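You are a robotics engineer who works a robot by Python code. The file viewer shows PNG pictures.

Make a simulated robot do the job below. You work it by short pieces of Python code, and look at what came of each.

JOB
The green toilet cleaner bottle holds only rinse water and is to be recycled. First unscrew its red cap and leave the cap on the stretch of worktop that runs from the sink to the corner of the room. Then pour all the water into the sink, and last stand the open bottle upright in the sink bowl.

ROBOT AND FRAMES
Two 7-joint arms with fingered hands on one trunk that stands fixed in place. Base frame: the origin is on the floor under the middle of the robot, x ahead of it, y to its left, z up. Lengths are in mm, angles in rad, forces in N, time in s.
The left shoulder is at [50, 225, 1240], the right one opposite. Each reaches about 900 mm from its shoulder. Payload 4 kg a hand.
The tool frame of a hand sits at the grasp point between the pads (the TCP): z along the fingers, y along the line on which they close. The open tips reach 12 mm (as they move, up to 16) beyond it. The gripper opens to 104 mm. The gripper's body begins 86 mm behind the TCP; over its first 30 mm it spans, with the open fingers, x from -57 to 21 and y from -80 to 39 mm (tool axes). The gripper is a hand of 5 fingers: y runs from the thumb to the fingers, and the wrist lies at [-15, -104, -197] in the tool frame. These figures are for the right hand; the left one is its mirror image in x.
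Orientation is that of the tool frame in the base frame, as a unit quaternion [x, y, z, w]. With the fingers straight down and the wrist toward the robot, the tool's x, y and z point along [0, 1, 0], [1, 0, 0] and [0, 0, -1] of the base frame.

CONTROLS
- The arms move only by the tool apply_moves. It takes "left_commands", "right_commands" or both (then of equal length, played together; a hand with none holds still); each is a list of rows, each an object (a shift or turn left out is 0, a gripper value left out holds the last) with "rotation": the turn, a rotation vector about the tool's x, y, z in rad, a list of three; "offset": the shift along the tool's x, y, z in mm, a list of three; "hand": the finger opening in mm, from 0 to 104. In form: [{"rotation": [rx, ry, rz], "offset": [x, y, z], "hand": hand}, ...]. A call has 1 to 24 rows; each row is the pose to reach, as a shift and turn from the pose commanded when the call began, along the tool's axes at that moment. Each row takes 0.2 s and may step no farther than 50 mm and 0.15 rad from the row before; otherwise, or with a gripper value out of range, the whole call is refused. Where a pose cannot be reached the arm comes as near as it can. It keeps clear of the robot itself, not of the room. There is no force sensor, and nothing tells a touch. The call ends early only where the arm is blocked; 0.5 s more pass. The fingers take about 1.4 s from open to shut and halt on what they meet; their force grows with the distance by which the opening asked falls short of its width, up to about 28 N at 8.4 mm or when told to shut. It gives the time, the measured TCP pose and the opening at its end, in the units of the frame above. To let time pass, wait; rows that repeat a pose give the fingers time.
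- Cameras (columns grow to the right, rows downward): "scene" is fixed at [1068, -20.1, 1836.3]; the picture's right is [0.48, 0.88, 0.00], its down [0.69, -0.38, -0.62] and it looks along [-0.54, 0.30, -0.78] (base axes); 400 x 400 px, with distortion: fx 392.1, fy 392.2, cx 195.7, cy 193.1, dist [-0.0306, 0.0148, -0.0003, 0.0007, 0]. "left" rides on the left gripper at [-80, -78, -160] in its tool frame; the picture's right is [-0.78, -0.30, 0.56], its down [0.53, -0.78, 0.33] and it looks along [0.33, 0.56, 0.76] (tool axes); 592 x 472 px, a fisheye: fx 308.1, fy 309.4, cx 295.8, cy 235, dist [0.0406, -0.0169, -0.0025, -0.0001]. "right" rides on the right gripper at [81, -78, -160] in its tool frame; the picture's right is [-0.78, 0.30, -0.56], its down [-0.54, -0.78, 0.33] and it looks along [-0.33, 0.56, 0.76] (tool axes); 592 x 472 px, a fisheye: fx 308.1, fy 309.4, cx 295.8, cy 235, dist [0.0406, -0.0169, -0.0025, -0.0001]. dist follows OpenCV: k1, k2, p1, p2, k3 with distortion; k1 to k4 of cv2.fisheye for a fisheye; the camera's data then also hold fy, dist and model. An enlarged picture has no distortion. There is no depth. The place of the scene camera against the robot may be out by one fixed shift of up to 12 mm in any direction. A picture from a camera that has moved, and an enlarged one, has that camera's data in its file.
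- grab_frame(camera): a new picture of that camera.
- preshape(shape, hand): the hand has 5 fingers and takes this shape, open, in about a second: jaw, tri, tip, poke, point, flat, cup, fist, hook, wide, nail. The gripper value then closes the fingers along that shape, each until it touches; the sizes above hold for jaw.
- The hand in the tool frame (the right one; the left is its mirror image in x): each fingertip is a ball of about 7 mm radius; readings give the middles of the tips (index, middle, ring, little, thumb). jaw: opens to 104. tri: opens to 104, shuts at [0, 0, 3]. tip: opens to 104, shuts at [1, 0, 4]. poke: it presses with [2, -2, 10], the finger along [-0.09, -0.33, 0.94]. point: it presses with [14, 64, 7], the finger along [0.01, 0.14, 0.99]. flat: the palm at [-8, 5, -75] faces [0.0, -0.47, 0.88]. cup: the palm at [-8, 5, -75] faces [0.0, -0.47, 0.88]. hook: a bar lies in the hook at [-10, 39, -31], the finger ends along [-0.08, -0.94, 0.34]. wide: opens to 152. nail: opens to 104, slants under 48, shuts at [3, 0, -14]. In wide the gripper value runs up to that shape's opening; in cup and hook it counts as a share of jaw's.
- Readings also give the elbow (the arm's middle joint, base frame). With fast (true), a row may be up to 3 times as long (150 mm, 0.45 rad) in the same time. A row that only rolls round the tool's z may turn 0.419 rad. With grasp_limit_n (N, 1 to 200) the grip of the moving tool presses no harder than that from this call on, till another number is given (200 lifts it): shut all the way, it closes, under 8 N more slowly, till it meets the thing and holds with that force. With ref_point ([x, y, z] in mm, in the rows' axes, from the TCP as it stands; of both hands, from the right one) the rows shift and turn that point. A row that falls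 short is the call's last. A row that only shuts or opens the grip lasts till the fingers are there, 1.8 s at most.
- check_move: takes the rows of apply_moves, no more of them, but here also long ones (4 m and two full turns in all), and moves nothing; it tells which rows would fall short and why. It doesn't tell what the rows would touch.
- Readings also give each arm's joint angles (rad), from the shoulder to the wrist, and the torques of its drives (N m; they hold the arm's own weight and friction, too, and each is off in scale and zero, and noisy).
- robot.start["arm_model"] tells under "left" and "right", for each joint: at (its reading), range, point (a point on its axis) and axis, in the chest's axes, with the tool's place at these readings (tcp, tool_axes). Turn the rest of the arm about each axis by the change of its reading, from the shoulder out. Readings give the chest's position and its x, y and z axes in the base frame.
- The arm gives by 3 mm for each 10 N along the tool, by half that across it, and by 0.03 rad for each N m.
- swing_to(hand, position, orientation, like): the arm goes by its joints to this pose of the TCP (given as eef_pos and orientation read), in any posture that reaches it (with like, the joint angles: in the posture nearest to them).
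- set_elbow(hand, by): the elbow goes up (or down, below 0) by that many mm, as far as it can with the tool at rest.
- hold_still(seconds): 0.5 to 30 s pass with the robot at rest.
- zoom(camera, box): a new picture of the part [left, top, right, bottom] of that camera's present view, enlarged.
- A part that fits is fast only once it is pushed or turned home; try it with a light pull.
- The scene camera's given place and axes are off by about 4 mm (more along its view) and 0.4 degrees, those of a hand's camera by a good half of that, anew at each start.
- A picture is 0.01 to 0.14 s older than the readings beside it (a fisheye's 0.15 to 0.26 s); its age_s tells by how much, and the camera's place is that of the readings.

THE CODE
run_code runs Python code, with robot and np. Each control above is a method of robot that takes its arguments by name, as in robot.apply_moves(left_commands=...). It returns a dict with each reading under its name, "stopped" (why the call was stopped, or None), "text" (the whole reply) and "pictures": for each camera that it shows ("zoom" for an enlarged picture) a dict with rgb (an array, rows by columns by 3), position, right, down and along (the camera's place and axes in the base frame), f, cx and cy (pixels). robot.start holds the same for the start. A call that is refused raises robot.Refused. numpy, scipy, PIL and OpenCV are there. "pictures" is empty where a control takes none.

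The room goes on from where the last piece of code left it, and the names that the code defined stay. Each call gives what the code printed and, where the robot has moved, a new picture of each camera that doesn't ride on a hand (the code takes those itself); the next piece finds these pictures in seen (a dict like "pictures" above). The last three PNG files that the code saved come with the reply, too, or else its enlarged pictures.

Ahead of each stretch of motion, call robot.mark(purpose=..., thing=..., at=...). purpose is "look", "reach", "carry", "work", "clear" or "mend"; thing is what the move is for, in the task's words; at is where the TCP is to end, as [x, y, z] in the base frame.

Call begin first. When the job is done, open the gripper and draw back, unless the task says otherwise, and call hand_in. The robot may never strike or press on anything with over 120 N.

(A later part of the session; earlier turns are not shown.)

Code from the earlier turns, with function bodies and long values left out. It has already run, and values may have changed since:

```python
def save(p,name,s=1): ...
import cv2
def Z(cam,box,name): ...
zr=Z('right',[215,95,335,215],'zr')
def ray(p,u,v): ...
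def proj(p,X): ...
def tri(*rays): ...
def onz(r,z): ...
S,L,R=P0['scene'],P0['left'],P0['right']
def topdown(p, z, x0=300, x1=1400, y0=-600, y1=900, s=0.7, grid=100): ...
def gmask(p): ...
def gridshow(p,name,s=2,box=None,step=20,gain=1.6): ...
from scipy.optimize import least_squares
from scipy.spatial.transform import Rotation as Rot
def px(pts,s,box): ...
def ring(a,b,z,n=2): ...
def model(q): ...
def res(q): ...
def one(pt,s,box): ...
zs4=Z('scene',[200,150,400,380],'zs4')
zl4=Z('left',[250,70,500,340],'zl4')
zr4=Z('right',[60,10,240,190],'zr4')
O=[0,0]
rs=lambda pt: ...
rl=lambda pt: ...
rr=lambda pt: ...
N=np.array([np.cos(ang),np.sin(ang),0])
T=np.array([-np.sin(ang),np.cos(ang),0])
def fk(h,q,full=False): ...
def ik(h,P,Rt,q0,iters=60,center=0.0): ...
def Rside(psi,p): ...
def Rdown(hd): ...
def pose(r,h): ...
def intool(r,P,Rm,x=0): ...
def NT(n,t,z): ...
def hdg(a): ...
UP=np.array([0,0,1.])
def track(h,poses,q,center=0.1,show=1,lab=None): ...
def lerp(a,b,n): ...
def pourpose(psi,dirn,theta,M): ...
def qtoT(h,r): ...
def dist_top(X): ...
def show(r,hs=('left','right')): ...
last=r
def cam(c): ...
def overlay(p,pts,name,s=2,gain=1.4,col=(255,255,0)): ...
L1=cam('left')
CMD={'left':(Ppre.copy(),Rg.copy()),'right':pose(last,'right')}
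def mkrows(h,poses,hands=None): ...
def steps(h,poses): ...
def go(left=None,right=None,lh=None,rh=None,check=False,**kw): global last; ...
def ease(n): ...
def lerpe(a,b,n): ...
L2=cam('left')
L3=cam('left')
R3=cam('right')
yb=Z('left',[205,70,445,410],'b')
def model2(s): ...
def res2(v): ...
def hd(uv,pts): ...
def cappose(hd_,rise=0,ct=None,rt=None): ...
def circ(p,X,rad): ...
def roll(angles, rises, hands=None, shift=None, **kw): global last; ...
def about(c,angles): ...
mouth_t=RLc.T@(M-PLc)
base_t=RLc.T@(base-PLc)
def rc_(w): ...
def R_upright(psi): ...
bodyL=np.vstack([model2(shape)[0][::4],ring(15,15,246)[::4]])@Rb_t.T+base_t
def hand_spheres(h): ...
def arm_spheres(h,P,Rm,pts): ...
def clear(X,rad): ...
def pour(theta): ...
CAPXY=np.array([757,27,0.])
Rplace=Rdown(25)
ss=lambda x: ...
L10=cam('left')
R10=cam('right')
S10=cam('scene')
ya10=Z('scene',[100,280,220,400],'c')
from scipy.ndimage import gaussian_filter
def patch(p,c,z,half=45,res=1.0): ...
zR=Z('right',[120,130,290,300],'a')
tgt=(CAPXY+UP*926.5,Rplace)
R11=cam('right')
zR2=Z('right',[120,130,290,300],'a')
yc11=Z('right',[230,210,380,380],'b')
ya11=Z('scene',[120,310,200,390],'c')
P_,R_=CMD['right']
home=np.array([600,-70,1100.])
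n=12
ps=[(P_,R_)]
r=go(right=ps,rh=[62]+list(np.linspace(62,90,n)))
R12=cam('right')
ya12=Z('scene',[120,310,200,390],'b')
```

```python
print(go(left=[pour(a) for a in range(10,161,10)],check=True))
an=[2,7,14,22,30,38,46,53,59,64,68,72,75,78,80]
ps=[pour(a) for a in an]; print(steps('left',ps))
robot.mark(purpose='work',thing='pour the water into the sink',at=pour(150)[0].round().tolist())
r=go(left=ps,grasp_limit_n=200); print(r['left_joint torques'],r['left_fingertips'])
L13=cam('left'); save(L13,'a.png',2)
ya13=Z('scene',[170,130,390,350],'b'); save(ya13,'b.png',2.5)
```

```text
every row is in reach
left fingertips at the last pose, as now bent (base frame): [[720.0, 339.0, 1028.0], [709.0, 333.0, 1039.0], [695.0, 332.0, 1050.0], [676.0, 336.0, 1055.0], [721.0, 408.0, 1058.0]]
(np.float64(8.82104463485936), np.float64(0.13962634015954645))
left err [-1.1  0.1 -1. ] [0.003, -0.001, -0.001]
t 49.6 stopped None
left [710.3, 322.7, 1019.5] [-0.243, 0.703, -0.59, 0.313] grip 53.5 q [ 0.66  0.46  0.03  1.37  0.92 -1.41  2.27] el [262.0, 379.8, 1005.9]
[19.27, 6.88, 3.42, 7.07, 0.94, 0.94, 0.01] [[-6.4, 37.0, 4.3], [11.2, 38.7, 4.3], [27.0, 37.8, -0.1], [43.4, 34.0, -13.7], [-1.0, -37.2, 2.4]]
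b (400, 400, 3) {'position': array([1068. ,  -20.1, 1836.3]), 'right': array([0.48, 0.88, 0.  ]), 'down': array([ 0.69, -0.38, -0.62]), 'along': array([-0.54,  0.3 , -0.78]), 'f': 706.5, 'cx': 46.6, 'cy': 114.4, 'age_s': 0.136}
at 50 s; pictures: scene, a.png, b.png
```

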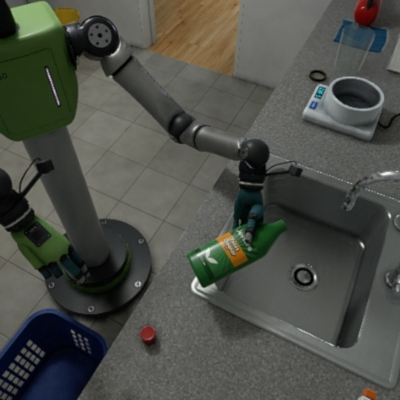

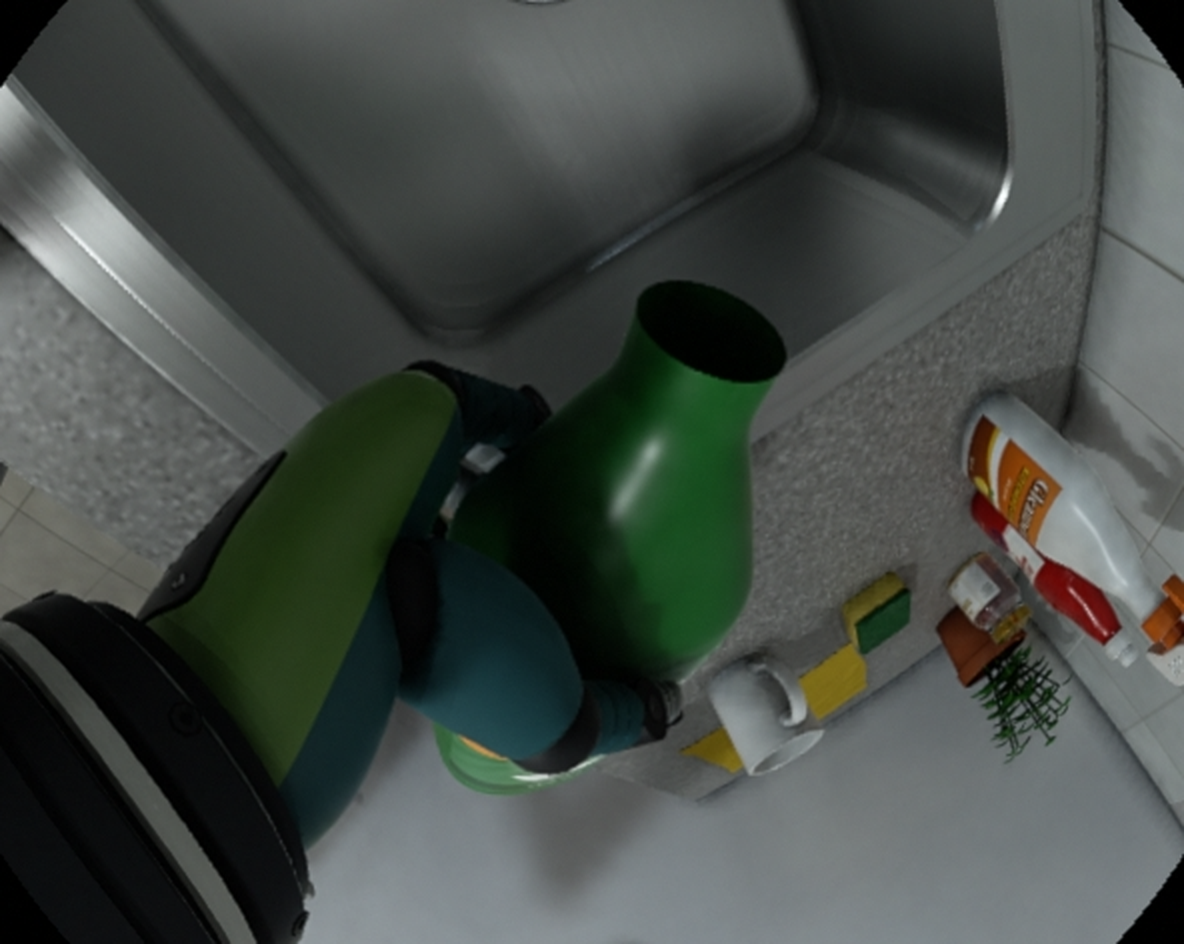

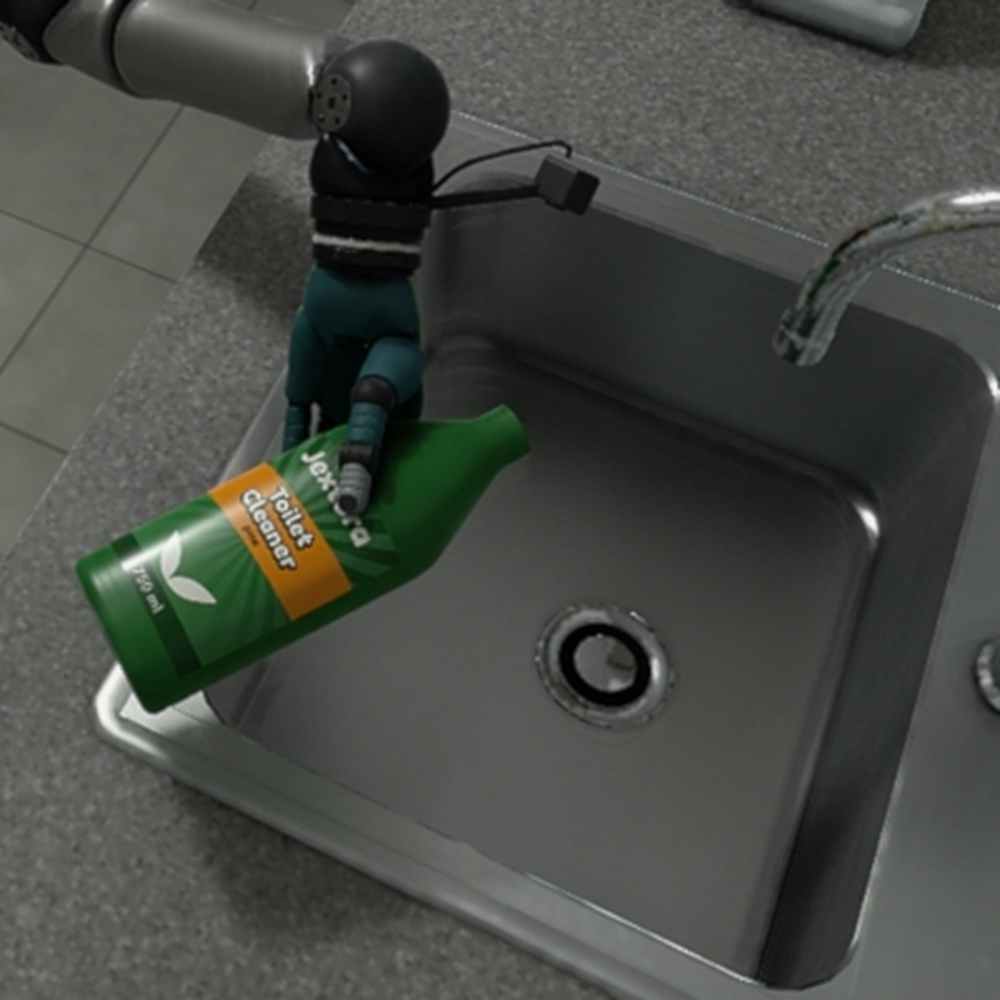

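```python
an=list(np.linspace(80,102,13)[1:])
r=go(left=[pour(a) for a in an]); print(r['left_joint torques'])
L14=cam('left'); save(L14,'a.png',2)
ya14=Z('scene',[170,130,390,350],'b'); save(ya14,'b.png',2.5)
```

```text
left err [-0.1 -0.3 -0.3] [0.0, -0.0, -0.003]
t 52.3 stopped None
left [711.3, 322.8, 1007.4] [0.308, -0.583, 0.71, -0.248] grip 53.0 q [ 0.64  0.39  0.19  1.21  1.15 -1.42  2.24] el [257.6, 361.8, 992.1]
[19.04, 6.64, 2.49, 7.43, 1.23, 0.59, -0.08]
b (400, 400, 3) {'position': array([1068. ,  -20.1, 1836.3]), 'right': array([0.48, 0.88, 0.  ]), 'down': array([ 0.69, -0.38, -0.62]), 'along': array([-0.54,  0.3 , -0.78]), 'f': 706.5, 'cx': 46.6, 'cy': 114.4, 'age_s': 0.121}
at 53 s; pictures: scene, a.png, b.png
```

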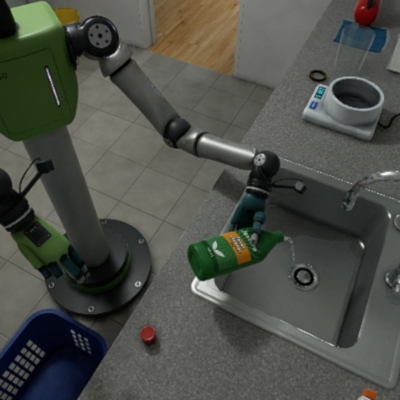

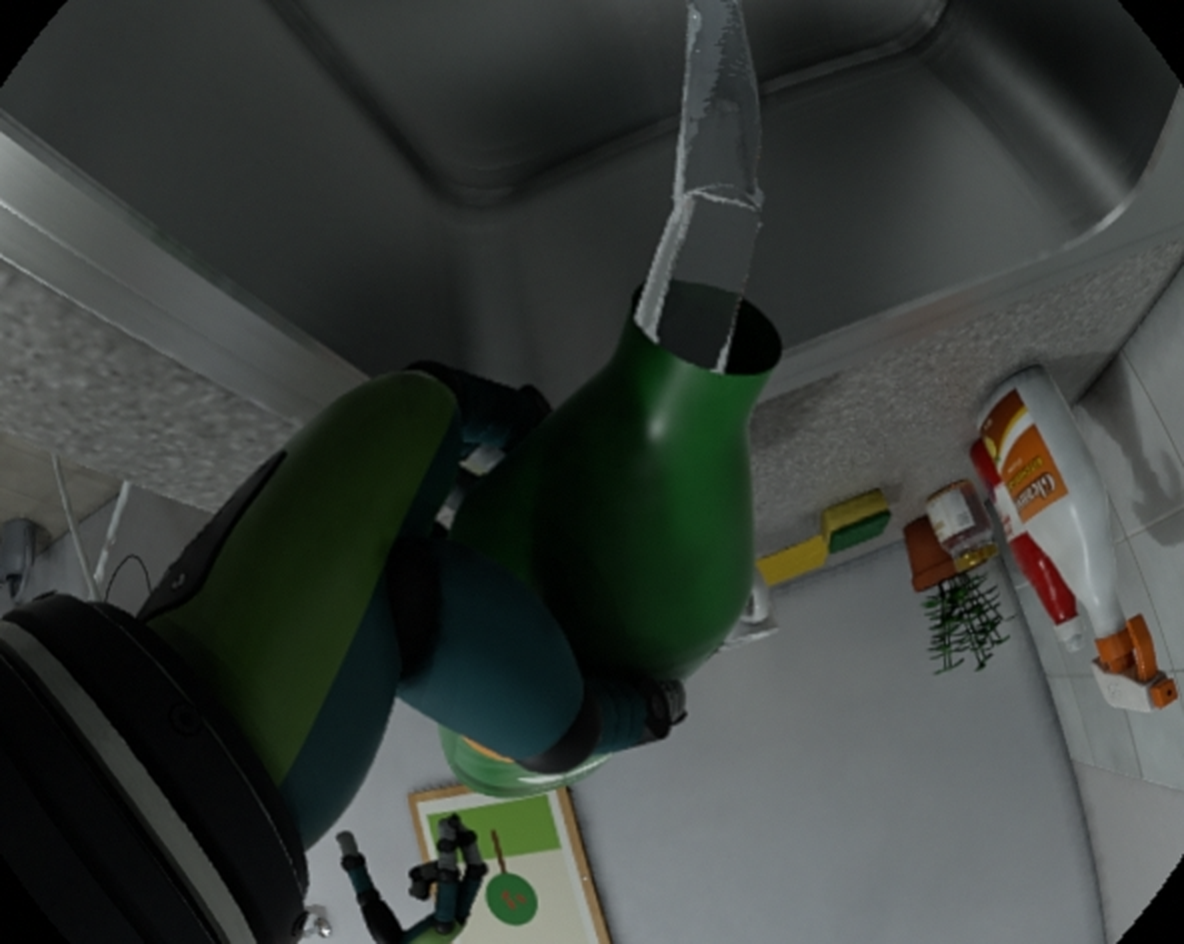

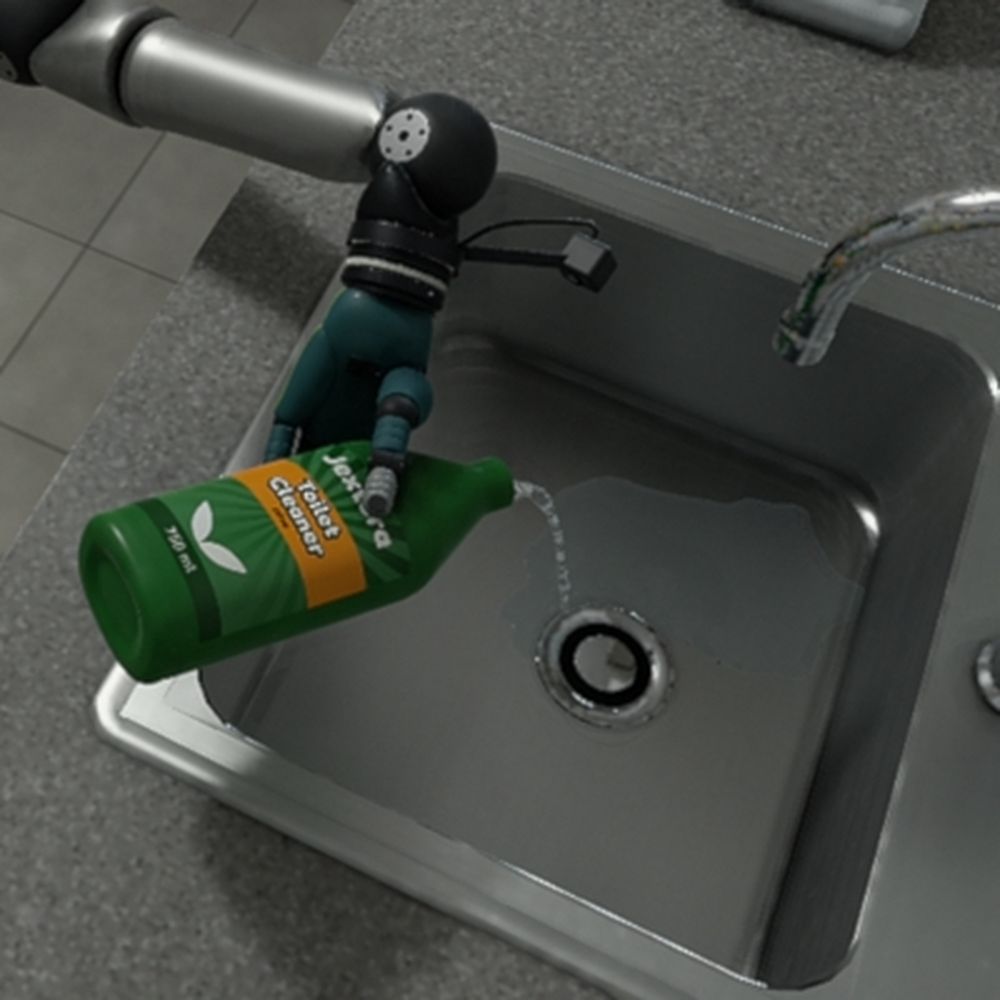

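```python
ql=np.array(last['left_joint angles']); cl=[]
for a in range(105,151,5):
    P,Rm=pour(a); ql,e1,_,pl=ik('left',P,Rm,ql,iters=20,center=0.0); A,ra=arm_spheres('left',P,Rm,pl); cl.append(clear(A,ra)[0])
print(cl,pl[3])
assert min(cl)>20
an=[102+46*x for x in (lambda t:(t-0.16*np.sin(2*np.pi*t)*0.6))(np.linspace(0,1,19)[1:])]
r=go(left=[pour(a) for a in an]); print(r['left_joint torques'])
L15=cam('left'); save(L15,'a.png',2)
ya15=Z('scene',[170,130,390,350],'b'); save(ya15,'b.png',2.5)
```

```text
[np.float64(41.0), np.float64(43.0), np.float64(46.0), np.float64(50.0), np.float64(53.0), np.float64(54.0), np.float64(51.0), np.float64(48.0), np.float64(44.0), np.float64(37.0)] [ 284.04  342.07 1006.73]
left err [-0.8  0.7 -1. ] [0.0, 0.002, -0.002]
t 61.1 stopped None
left [713.7, 359.2, 1033.9] [0.406, -0.269, 0.869, -0.088] grip 52.6 q [ 0.73  0.32  0.49  0.82  1.56 -1.54  2.32] el [283.1, 341.8, 1005.0]
[18.07, 6.38, 0.65, 7.45, 1.36, 0.13, -0.04]
b (400, 400, 3) {'position': array([1068. ,  -20.1, 1836.3]), 'right': array([0.48, 0.88, 0.  ]), 'down': array([ 0.69, -0.38, -0.62]), 'along': array([-0.54,  0.3 , -0.78]), 'f': 706.5, 'cx': 46.6, 'cy': 114.4, 'age_s': 0.132}
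at 61 s; pictures: scene, a.png, b.png
```

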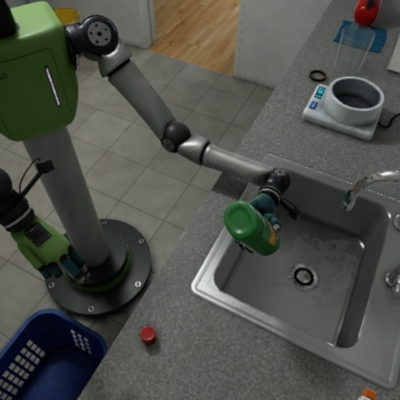

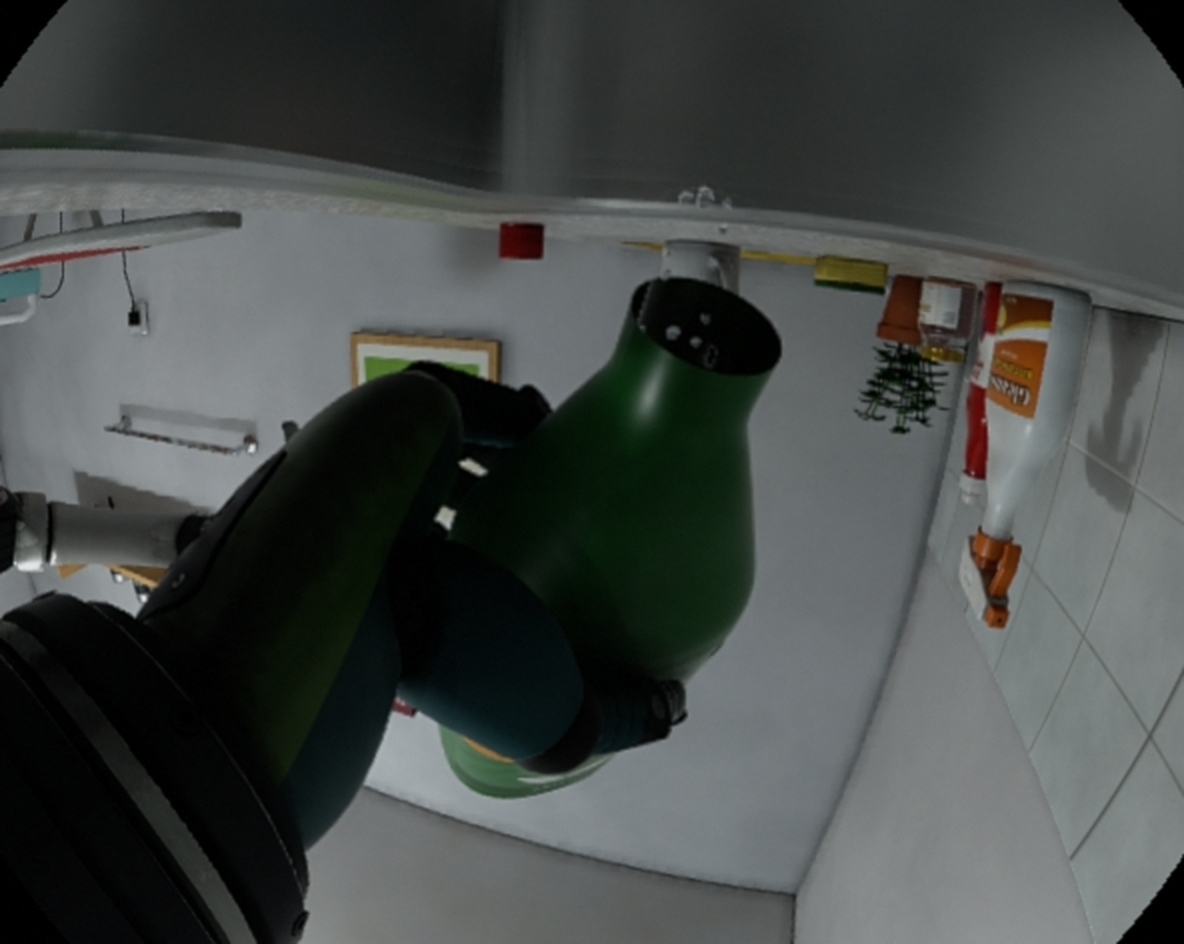

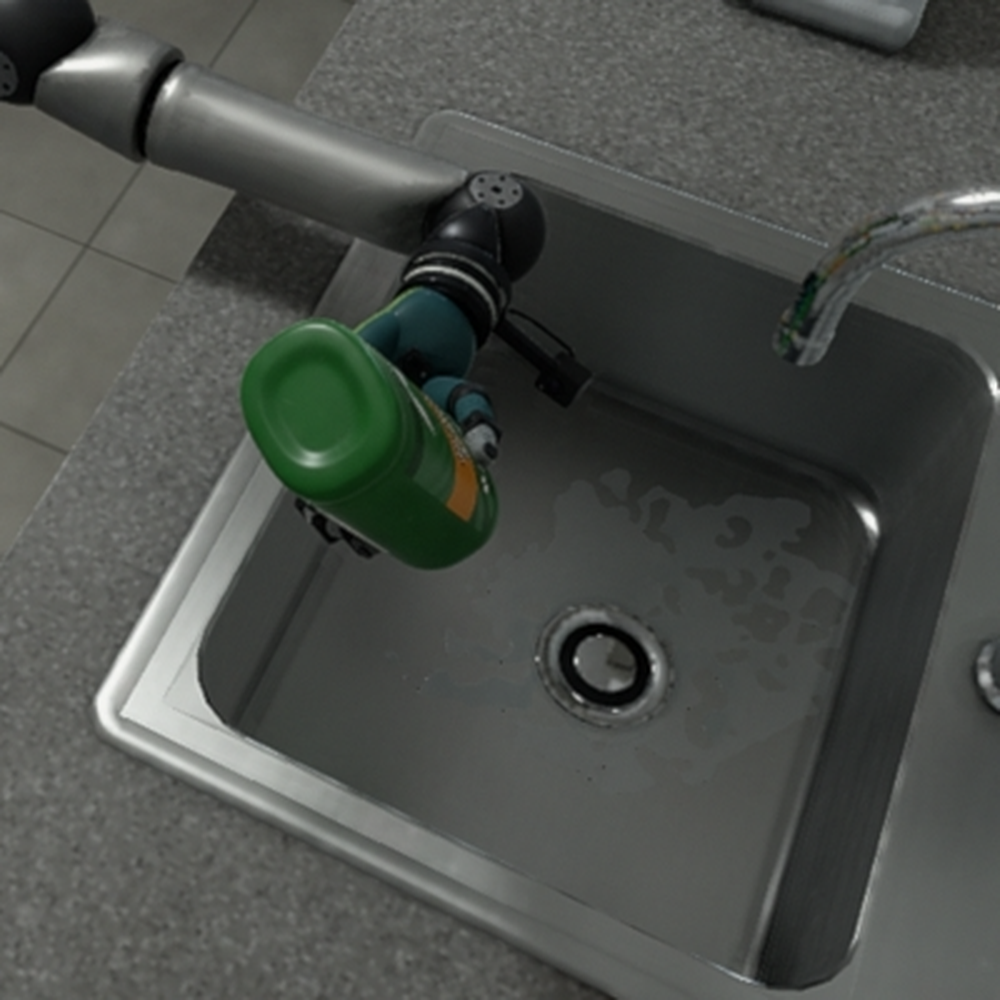

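```python
r=robot.hold_still(seconds=2.5); last=r; print(r['time_s'],r['left_joint torques'])
a=Z('left',[270,70,430,230],'a'); gridshow(a,'a.png',1.5,gain=2.2,step=1000)
b=Z('scene',[200,160,380,340],'b'); gridshow(b,'b.png',2.5,gain=1.5,step=1000)
```

```text
63.8 [18.43, 6.67, 0.35, 7.13, 1.32, 0.04, -0.07]
a (592, 592, 3) {'position': array([651.3, 517.8, 941.2]), 'right': array([ 0.95,  0.32, -0.06]), 'down': array([-0.05,  0.32,  0.95]), 'along': array([ 0.32, -0.89,  0.32]), 'f': 973.6, 'cx': 92.2, 'cy': 607.5, 'age_s': 0.183}
b (400, 400, 3) {'position': array([1068. ,  -20.1, 1836.3]), 'right': array([0.48, 0.88, 0.  ]), 'down': array([ 0.69, -0.38, -0.62]), 'along': array([-0.54,  0.3 , -0.78]), 'f': 863.7, 'cx': -9.5, 'cy': 73.3, 'age_s': 0.109}
at 64 s; pictures: scene, a.png, b.png
```

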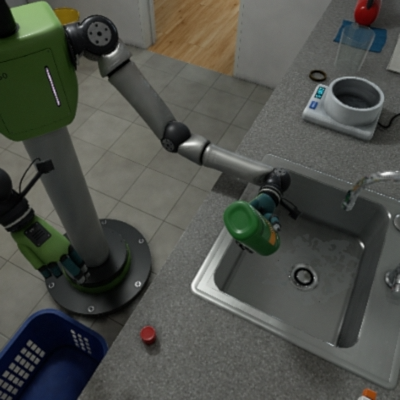

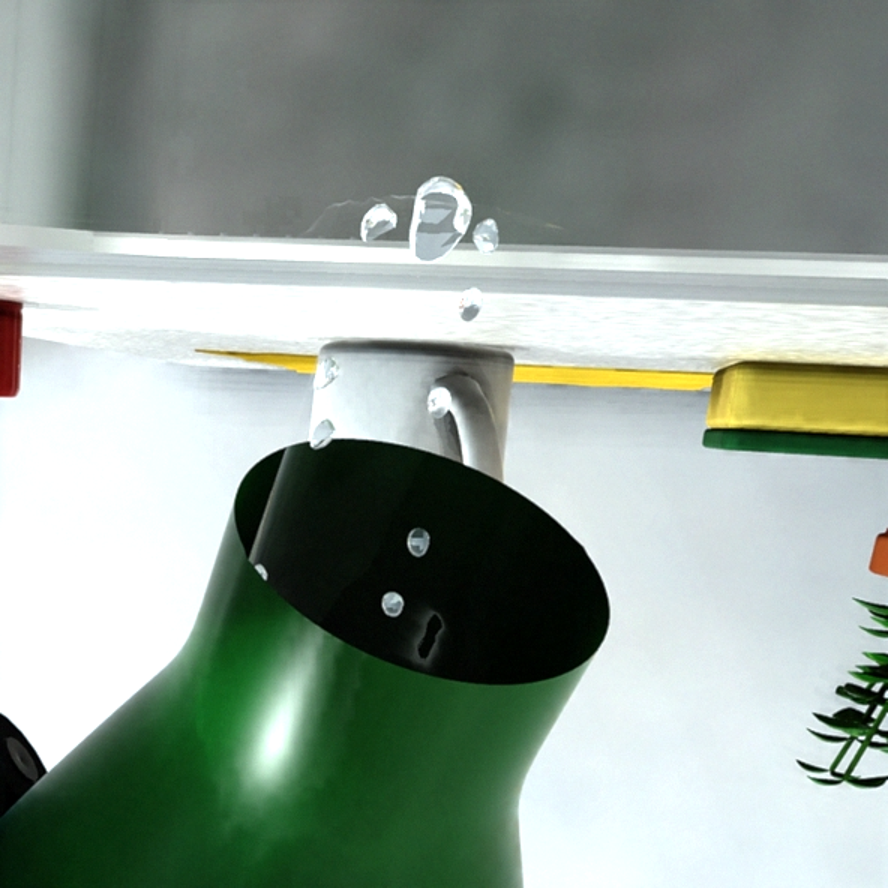

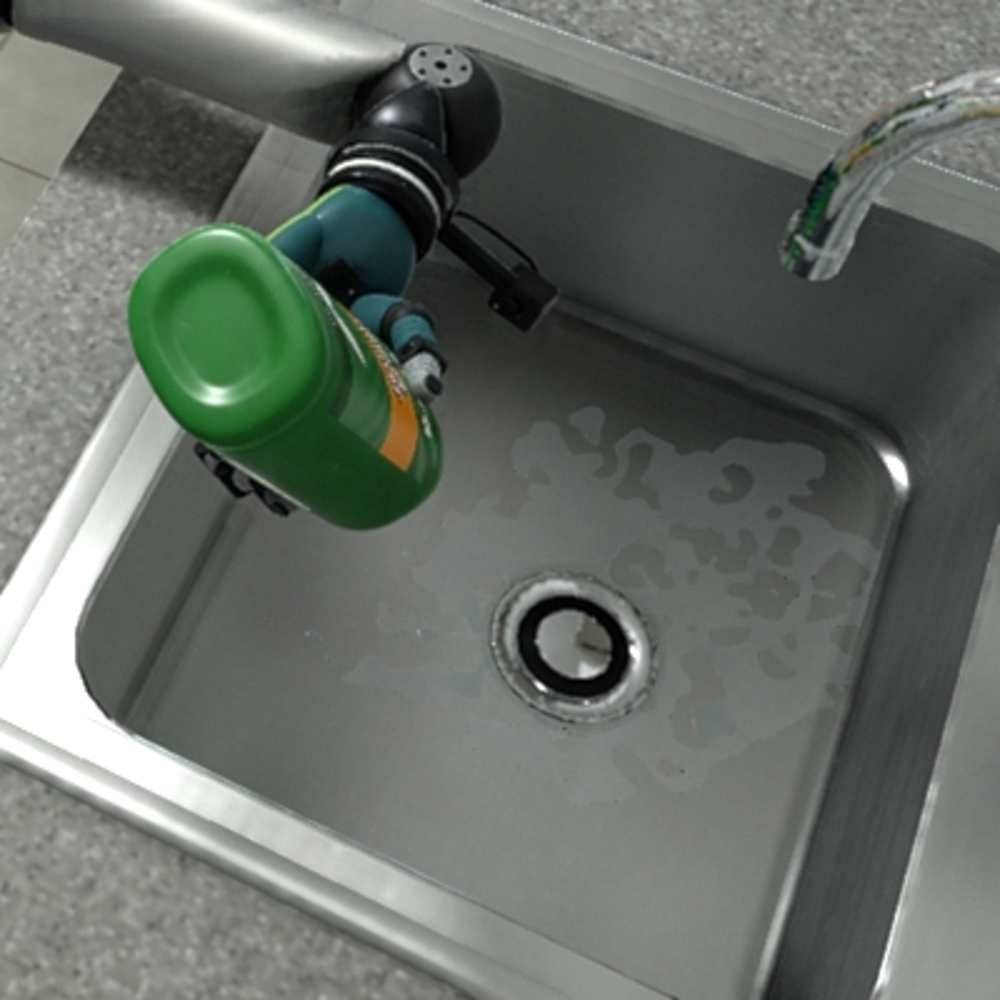

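```python
rays=[rs((560,548)),rl((468,637)),rr((688,860)),ray(L3,*one((123,374),2,O)),ray(R10,*one((84,115),2,O)),ray(R12,*one((190,114),2,O))]
print(tri(*rays)); print(tri(*rays[1:]))
ZF=748
BP=NT(865,-105,0)
Rfin=R_upright(-58)
def stand(z): return BP+UP*z-Rfin@base_t,Rfin
from scipy.interpolate import PchipInterpolator as PI
def back(t):
    th_=148*(1-t); w_=ss((t-.35)/.65)
    P,Rm=pour(th_); M=P+Rm@mouth_t
    Rz=Rot.from_euler('z',np.radians(-53*w_)).as_matrix(); Rm=Rz@Rm
    Pend=stand(925)[0]; P0_=pour(0)[0]
    Q=P+(Pend-P0_)*ss((t-.25)/.75)
    return Q,Rm
n=32; tt=(lambda t:t-0.6*np.sin(2*np.pi*t)/(2*np.pi))(np.linspace(0,1,n+1)[1:])
bp=[back(t) for t in tt]; print(steps('left',bp))
dn=lerpe(bp[-1],stand(ZF+25),7)
ql=np.array(last['left_joint angles'])
for i,(P,Rm) in enumerate(bp+dn+[stand(ZF)]):
    ql,e1,_,pl=ik('left',P,Rm,ql,iters=20,center=0.0); A,ra=arm_spheres('left',P,Rm,pl); nb=len(bodyL)
    M=P+Rm@mouth_t
    if i%2 or i>30: print(i,ql,round(e1),'arm',clear(A[:-nb],ra[:-nb]),'bottle',clear(A[-nb:],ra[-nb:]),'mouth',round(M@N),round(M@T),round(M[2]),'el',pl[3].round())
print(go(left=bp[1::2]+dn+[stand(ZF)],check=True))
```

```text
(array([756.6, 523.7, 743.8]), [4.0, 1.7, 0.7, 3.4, 6.2, 1.4])
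(array([759.8, 527.4, 738.5]), [2.9, 0.6, 4.1, 3.7, 1.7])
(np.float64(13.504131278597105), np.float64(0.1583812413179173))
1 [ 0.72  0.32  0.47  0.86  1.53 -1.53  2.31] 0 arm (np.float64(45.0), np.float64(143.0)) bottle (np.float64(98.0), np.float64(152.0)) mouth 825 -50 948 el [ 281.  343. 1004.]
3 [ 0.71  0.32  0.44  0.9   1.49 -1.51  2.29] 0 arm (np.float64(48.0), np.float64(148.0)) bottle (np.float64(95.0), np.float64(157.0)) mouth 826 -49 950 el [ 278.  344. 1002.]
5 [ 0.69  0.33  0.4   0.95  1.44 -1.5   2.28] 0 arm (np.float64(52.0), np.float64(153.0)) bottle (np.float64(91.0), np.float64(162.0)) mouth 827 -48 953 el [275. 346. 999.]
7 [ 0.68  0.34  0.35  1.02  1.37 -1.48  2.25] 0 arm (np.float64(53.0), np.float64(140.0)) bottle (np.float64(85.0), np.float64(168.0)) mouth 828 -46 958 el [270. 349. 996.]
9 [ 0.66  0.36  0.28  1.1   1.27 -1.45  2.24] 0 arm (np.float64(46.0), np.float64(121.0)) bottle (np.float64(81.0), np.float64(161.0)) mouth 830 -44 969 el [264. 354. 994.]
11 [ 0.65  0.39  0.2   1.19  1.15 -1.42  2.24] 0 arm (np.float64(40.0), np.float64(103.0)) bottle (np.float64(80.0), np.float64(150.0)) mouth 832 -43 985 el [260. 361. 994.]
13 [ 0.67  0.43  0.09  1.24  1.02 -1.4   2.21] 0 arm (np.float64(46.0), np.float64(86.0)) bottle (np.float64(55.0), np.float64(131.0)) mouth 841 -44 1011 el [ 263.  372. 1004.]
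15 [ 0.78  0.49 -0.02  1.19  0.94 -1.43  2.06] 0 arm (np.float64(72.0), np.float64(65.0)) bottle (np.float64(38.0), np.float64(102.0)) mouth 863 -51 1053 el [ 282.  388. 1034.]
17 [ 0.91  0.53 -0.13  1.07  0.91 -1.43  1.79] 0 arm (np.float64(106.0), np.float64(53.0)) bottle (np.float64(29.0), np.float64(80.0)) mouth 886 -64 1092 el [ 302.  399. 1069.]
19 [ 1.01  0.55 -0.21  0.96  0.9  -1.38  1.47] 0 arm (np.float64(138.0), np.float64(62.0)) bottle (np.float64(39.0), np.float64(79.0)) mouth 900 -81 1123 el [ 315.  403. 1096.]
21 [ 1.05  0.55 -0.25  0.9   0.91 -1.3   1.19] 0 arm (np.float64(147.0), np.float64(57.0)) bottle (np.float64(55.0), np.float64(92.0)) mouth 901 -96 1146 el [ 321.  405. 1108.]
23 [ 1.05  0.56 -0.25  0.89  0.94 -1.2   0.97] 0 arm (np.float64(151.0), np.float64(50.0)) bottle (np.float64(61.0), np.float64(94.0)) mouth 895 -104 1158 el [ 320.  406. 1109.]
25 [ 1.03  0.57 -0.24  0.9   0.97 -1.12  0.81] 0 arm (np.float64(155.0), np.float64(42.0)) bottle (np.float64(65.0), np.float64(90.0)) mouth 888 -106 1165 el [ 315.  409. 1103.]
27 [ 1.    0.57 -0.23  0.93  0.99 -1.05  0.72] 0 arm (np.float64(150.0), np.float64(37.0)) bottle (np.float64(67.0), np.float64(89.0)) mouth 880 -106 1169 el [ 309.  411. 1096.]
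29 [ 0.96  0.58 -0.22  0.97  0.99 -1.    0.67] 0 arm (np.float64(145.0), np.float64(34.0)) bottle (np.float64(67.0), np.float64(88.0)) mouth 874 -106 1171 el [ 303.  413. 1088.]
31 [ 0.93  0.59 -0.21  1.01  0.99 -0.95  0.64] 0 arm (np.float64(140.0), np.float64(34.0)) bottle (np.float64(68.0), np.float64(88.0)) mouth 867 -105 1171 el [ 297.  415. 1080.]
32 [ 0.92  0.58 -0.21  1.01  1.   -0.93  0.63] 0 arm (np.float64(138.0), np.float64(37.0)) bottle (np.float64(66.0), np.float64(90.0)) mouth 867 -105 1164 el [ 296.  414. 1077.]
33 [ 0.89  0.57 -0.2   0.99  1.01 -0.9   0.6 ] 0 arm (np.float64(132.0), np.float64(48.0)) bottle (np.float64(66.0), np.float64(96.0)) mouth 867 -105 1143 el [ 293.  412. 1069.]
34 [ 0.86  0.56 -0.2   0.95  1.03 -0.85  0.54] 0 arm (np.float64(119.0), np.float64(66.0)) bottle (np.float64(66.0), np.float64(111.0)) mouth 867 -105 1112 el [ 289.  407. 1060.]
35 [ 0.83  0.53 -0.19  0.89  1.06 -0.79  0.47] 0 arm (np.float64(103.0), np.float64(86.0)) bottle (np.float64(66.0), np.float64(118.0)) mouth 867 -105 1079 el [ 287.  400. 1051.]
36 [ 0.82  0.51 -0.18  0.83  1.1  -0.75  0.38] 0 arm (np.float64(89.0), np.float64(108.0)) bottle (np.float64(53.0), np.float64(130.0)) mouth 867 -105 1048 el [ 287.  393. 1044.]
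37 [ 0.81  0.49 -0.17  0.77  1.14 -0.72  0.31] 0 arm (np.float64(75.0), np.float64(124.0)) bottle (np.float64(32.0), np.float64(141.0)) mouth 867 -105 1027 el [ 289.  388. 1042.]
38 [ 0.81  0.49 -0.16  0.75  1.15 -0.7   0.28] 0 arm (np.float64(69.0), np.float64(126.0)) bottle (np.float64(24.0), np.float64(145.0)) mouth 867 -105 1019 el [ 290.  385. 1041.]
39 [ 0.82  0.46 -0.15  0.66  1.21 -0.67  0.17] 0 arm (np.float64(50.0), np.float64(132.0)) bottle (np.float64(-1.0), np.float64(162.0)) mouth 867 -105 994 el [ 294.  377. 1040.]
every row is in reach
left fingertips at the last pose, as now bent (base frame): [[819.0, 403.0, 893.0], [814.0, 412.0, 880.0], [807.0, 424.0, 868.0], [792.0, 437.0, 864.0], [753.0, 367.0, 890.0]]
at 64 s; pictures: scene
```

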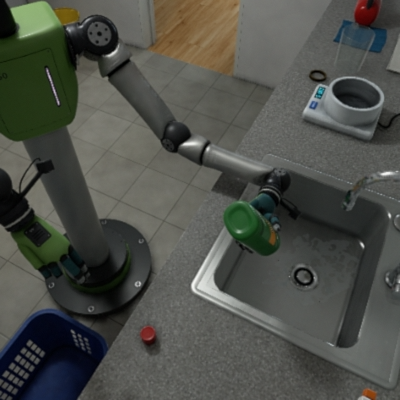

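```python
views={'L':(L,'l'),'L1':(L1,'l'),'L2':(L2,'l'),'L3':(L3,'l'),'L10':(L10,'l'),'R':(R,'r'),'R3':(R3,'r'),'R10':(R10,'r'),'R11':(R11,'r'),'R12':(R12,'r'),'S':(S,'s')}
cents=[NT(n_,t_,910) for n_,t_ in [(625,150),(625,50),(625,-50),(625,-150),(625,-250),(640,-330),(700,-300),(720,-440),(850,-320),(860,-420),(950,-320),(1050,-310),(650,-500),(700,350),(800,350),(950,350),(625,280)]]
def inview(p,c):
    uv=proj(p,c+np.array([[-40,-40,0],[40,-40,0],[-40,40,0],[40,40,0]])); h,w_=p['rgb'].shape[:2]
    return (uv>3).all() and (uv[:,0]<w_-3).all() and (uv[:,1]<h-3).all() and (c-p['position'])@p['along']>0
def match(A,B,k):
    m=cv2.matchTemplate(B,A,cv2.TM_CCOEFF_NORMED); i,j=np.unravel_index(m.argmax(),m.shape)
    if not(0<i<m.shape[0]-1 and 0<j<m.shape[1]-1): return None,0
    di=.5*(m[i-1,j]-m[i+1,j])/(m[i-1,j]-2*m[i,j]+m[i+1,j]); dj=.5*(m[i,j-1]-m[i,j+1])/(m[i,j-1]-2*m[i,j]+m[i,j+1])
    return np.array([i+di-k,j+dj-k,0]),m.max()
OB=[]; X0=[]
for c in cents:
    vs=[k for k,(p,_) in views.items() if inview(p,c)]; best=[]
    for ref in vs:
        A=patch(views[ref][0],c,910,26); got=[(ref,np.zeros(3))]
        for k in vs:
            if k!=ref:
                d,s_=match(A,patch(views[k][0],c,910,38),12)
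                if s_>0.72: got.append((k,d))
        if len(got)>len(best): best=got
    if len(best)>=3:
        for k,d in best: OB.append((k,len(X0),proj(views[k][0],c+d)[0],0.35))
        X0.append(c)
    print([k for k,_ in best])
npl=len(X0)
# drain: centre of the black ring, found in the rectified picture
for k,p in [('L',zl4),('R',zr4),('S',zs4),('L3',L3),('R10',R10),('R12',R12)]:
    c=np.array([755,522,746.]); g=np.arange(-48,48.1,.5); xx,yy=np.meshgrid(c[0]+g,c[1]+g,indexing='ij')
    uv=proj(p,np.stack([xx.ravel(),yy.ravel(),np.full(xx.size,c[2])],1)).astype(np.float32).reshape(len(g),len(g),2)
    im=cv2.remap(p['rgb'].astype(np.float32).mean(2),uv[...,0],uv[...,1],cv2.INTER_CUBIC)
    g2=np.arange(-33,33.1,.5); rr_=np.hypot(*np.meshgrid(g2,g2)); best=None
    for r0 in np.arange(20,27,.5):
        Tm=gaussian_filter(1-(abs(rr_-r0)<4).astype(np.float32),1.5); d,s_=match(Tm,im,30)
        if d is not None and (best is None or s_>best[1]): best=(d*.5,s_,r0)
    print(k,best); OB.append((k,npl,proj(views[k][0],c+best[0])[0],0.35))
X0.append(np.array([755,522,746.])); X0=np.array(X0)
names=list(views); 
def adj(k,x):
    p,cm=views[k]; i='lrs'.index(cm); j=names.index(k)
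    e=x[6*i:6*i+6]+x[18+6*j:24+6*j]
    B=np.stack([p['right'],p['down'],p['along']],1); Bn=B@Rot.from_rotvec(e[3:]/1000).as_matrix()
    q=dict(p); q['position']=p['position']+B@e[:3]; q['right'],q['down'],q['along']=Bn.T; return q
nv=18+6*len(names)
sig=np.r_[[1.5]*3,[2.5]*3,[1.5]*3,[2.5]*3,[7]*3,[5]*3,np.tile([.5]*3+[1.5]*3,len(names))]
def rba(x):
    X=x[nv:-1].reshape(-1,3); cams={k:adj(k,x) for k in names}
    out=[(proj(cams[k],X[i])[0]-uv)/s_ for k,i,uv,s_ in OB]
    return np.r_[np.concatenate(out),x[:nv]/sig,(X[:npl,2]-x[-1])/.1,(x[-1]-910)/1.5]
fb=least_squares(rba,np.r_[np.zeros(nv),X0.ravel(),910],loss='soft_l1'); xb=fb.x
cov=np.linalg.inv(fb.jac.T@fb.jac)
print('worktop',xb[-1],'drain',xb[nv:-1].reshape(-1,3)[-1],'sd',np.sqrt(np.diag(cov))[-4:],'rms',np.sqrt(np.mean(fb.fun**2)),xb[:18])
```

```text
['L', 'R', 'S']
['L', 'R', 'S']
['L', 'L3', 'R', 'S']
['L', 'R', 'R3', 'R12', 'S']
['L', 'R', 'R3', 'R12', 'S']
['L', 'R', 'R3', 'R10', 'R11', 'R12', 'S']
['L', 'L1', 'R', 'R10', 'R11', 'R12']
['L', 'L1', 'R', 'R3', 'R12']
['L3', 'L', 'L10', 'R10', 'R11', 'R12', 'S']
['L3', 'R10', 'R11', 'R12']
['L', 'L3', 'L10', 'R', 'R10', 'R11', 'R12']
['L10', 'L2', 'R10', 'R12']
['L', 'L1', 'L2', 'R', 'R3']
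['L']
['L10', 'S']
['L', 'L10', 'S']
['L']
L (array([1.94, 1.73, 0.  ]), np.float32(0.89430404), np.float64(26.0))
R (array([1.83, 0.23, 0.  ]), np.float32(0.86828744), np.float64(26.0))
S (array([-1.8 ,  3.52,  0.  ]), np.float32(0.7970601), np.float64(26.0))
L3 (array([-2.32,  1.9 ,  0.  ]), np.float32(0.8969039), np.float64(26.0))
R10 (array([ 6.77, -1.2 ,  0.  ]), np.float32(0.89279413), np.float64(25.5))
R12 (array([ 0.82, -0.66,  0.  ]), np.float32(0.89144635), np.float64(25.5))
worktop 910.4538796006464 drain [756.79 527.4  741.37] sd [1.12 1.48 1.91 1.13] rms 0.44591465702186184 [-0.84 -1.03  1.84 -4.28 -0.17  3.76 -0.82  1.48 -2.2   0.38 -1.08 -0.05  4.44 -0.87  4.49 -4.76 -0.66 -0.99]
at 64 s; pictures: none, as the robot has not moved
```

```python
ZF=740.5
def stand2(n_,z): return NT(n_,-108,z)-Rfin@base_t,Rfin
Pmid=stand2(835,880)[0]; Pend=stand2(862,ZF+25)[0]
def back(u):
    t=min(u/.78,1); t=t-0.7*np.sin(2*np.pi*t)/(2*np.pi)
    P,Rm=pour(148*(1-t)); w_=ss((t-.35)/.65)
    Rm=Rot.from_euler('z',np.radians(-53*w_)).as_matrix()@Rm
    d=Pmid-pour(0)[0]
    Q=P+np.r_[d[:2],0]*ss((t-.25)/.7)+(np.r_[(Pend-Pmid)[:2],0])*ss((u-.75)/.25)
    Q[2]+=(Pend[2]-pour(0)[0][2])*ss((u-.45)/.55)
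    return Q,Rm
n=46; bp=[back(u) for u in np.linspace(0,1,n+1)[1:]]; print(steps('left',bp))
ql=np.array(last['left_joint angles']); mins=[]
for i,(P,Rm) in enumerate(bp+[stand2(862,ZF)]):
    ql,e1,_,pl=ik('left',P,Rm,ql,iters=20,center=0.0); A,ra=arm_spheres('left',P,Rm,pl)
    mins.append([*clear(A[:-nb],ra[:-nb]),*clear(A[-nb:],ra[-nb:]),e1])
mins=np.array(mins); print(mins[::3].T, mins[-1]); print(mins[:-1].min(0))
print(go(left=bp[1::2]+[stand2(862,ZF)],check=True)[:60])
```

```text
(np.float64(13.253520338032606), np.float64(0.1503139824383305))
[[ 42.  47.  51.  52.  41.  48.  89. 136. 149. 139. 125. 105.  88.  77.  68.  63.]
 [140. 146. 152. 136. 109.  86.  68.  80.  70.  69.  77.  93. 112. 126. 134. 131.]
 [ 99.  96.  92.  84.  79.  56.  40.  39.  49.  60.  63.  63.  63.  43.  24.  16.]
 [149. 154. 161. 169. 154. 129.  93.  88. 107. 112. 121. 132. 140. 145. 151. 153.]
 [  0.   0.   0.   0.   0.   0.   0.   0.   0.   0.   0.   0.   0.   0.   0.   0.]] [ 44. 138.  -8. 170.   0.]
[40. 66. 16. 84.  0.]
every row is in reach
left fingertips at the last pose, as n
at 64 s; pictures: scene
```

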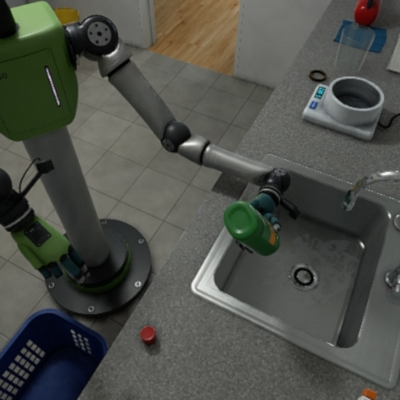

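```python
us=np.linspace(0,.78,400); pp=[back(u) for u in us]
dl=np.r_[0,np.cumsum([max(np.linalg.norm(Rot.from_matrix(pp[i][1].T@pp[i+1][1]).as_rotvec()),np.linalg.norm(pp[i][0]-pp[i+1][0])/250) for i in range(399)])]
wts=np.ones(24); wts[:2]=[.35,.75]; wts[-2:]=[.8,.5]
u1=np.interp(np.cumsum(wts)/wts.sum()*dl[-1],dl,us)
p1=[back(u) for u in u1]; print(dl[-1],steps('left',p1))
assert steps('left',p1)[1]<0.15
robot.mark(purpose='carry',thing='open bottle',at=stand2(862,ZF)[0].round().tolist())
r=go(left=p1)
p2=[back(u) for u in np.linspace(.78,1,7)[1:]]
ql=np.array(r['left_joint angles']); mins=[]
for P,Rm in p2+[stand2(862,ZF)]:
    ql,e1,_,pl=ik('left',P,Rm,ql,iters=20,center=0.0); A,ra=arm_spheres('left',P,Rm,pl); mins.append(clear(A[:-nb],ra[:-nb])[0])
print(mins)
if not r['stopped'] and min(mins)>25: r=go(left=p2)
print(r['left_joint torques'],r['left_fingertips'])
yb16=Z('left',[205,70,445,410],'a'); gridshow(yb16,'a.png',2,gain=1.8)
ya16=Z('scene',[210,200,340,330],'b'); gridshow(ya16,'b.png',2.5,gain=1.8)
yc16=Z('right',[20,0,180,130],'c'); gridshow(yc16,'c.png',2,gain=1.8)
```

```text
2.9254515687770932 (np.float64(26.669719189778775), np.float64(0.1306066544459617))
left err [ 0.7  1.  -0.3] [-0.005, 0.003, 0.003]
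t 69.0 stopped None
left [761.7, 371.9, 972.4] [0.44, 0.784, -0.211, 0.382] grip 52.6 q [ 0.73  0.57 -0.2   1.07  1.02 -0.8   0.61] el [265.4, 409.4, 1026.8]
[np.float64(86.0), np.float64(79.0), np.float64(75.0), np.float64(69.0), np.float64(65.0), np.float64(63.0), np.float64(44.0)]
left err [-2.2  0.8 -0.1] [0.001, -0.002, 0.002]
t 70.7 stopped None
left [780.4, 386.1, 907.8] [0.442, 0.784, -0.208, 0.383] grip 52.6 q [ 0.8   0.49 -0.18  0.76  1.16 -0.68  0.29] el [286.1, 383.7, 1037.6]
[19.95, 6.9, 2.96, 6.85, 0.5, 0.9, -0.18] [[-6.4, 37.0, 4.3], [11.1, 38.2, 5.3], [26.6, 37.3, -0.1], [42.5, 31.9, -11.9], [-0.6, -38.6, 3.2]]
a (592, 592, 3) {'position': array([ 673.1,  409.5, 1069.6]), 'right': array([ 0.22, -0.94,  0.26]), 'down': array([-0.69, -0.34, -0.64]), 'along': array([ 0.69, -0.04, -0.73]), 'f': 449.0, 'cx': 240.1, 'cy': 285.1, 'age_s': 0.182}
b (400, 400, 3) {'position': array([1068. ,  -20.1, 1836.3]), 'right': array([0.48, 0.88, 0.  ]), 'down': array([ 0.69, -0.38, -0.62]), 'along': array([-0.54,  0.3 , -0.78]), 'f': 1198.1, 'cx': -43.6, 'cy': -21.1, 'age_s': 0.108}
c (592, 592, 3) {'position': array([ 494.6,  -29.1, 1261.6]), 'right': array([ 0.6 , -0.58,  0.56]), 'down': array([-0.48, -0.81, -0.33]), 'along': array([ 0.65, -0.07, -0.76]), 'f': 333.2, 'cx': 714.3, 'cy': 714.3, 'age_s': 0.209}
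at 71 s; pictures: scene, a.png, b.png, c.png
```

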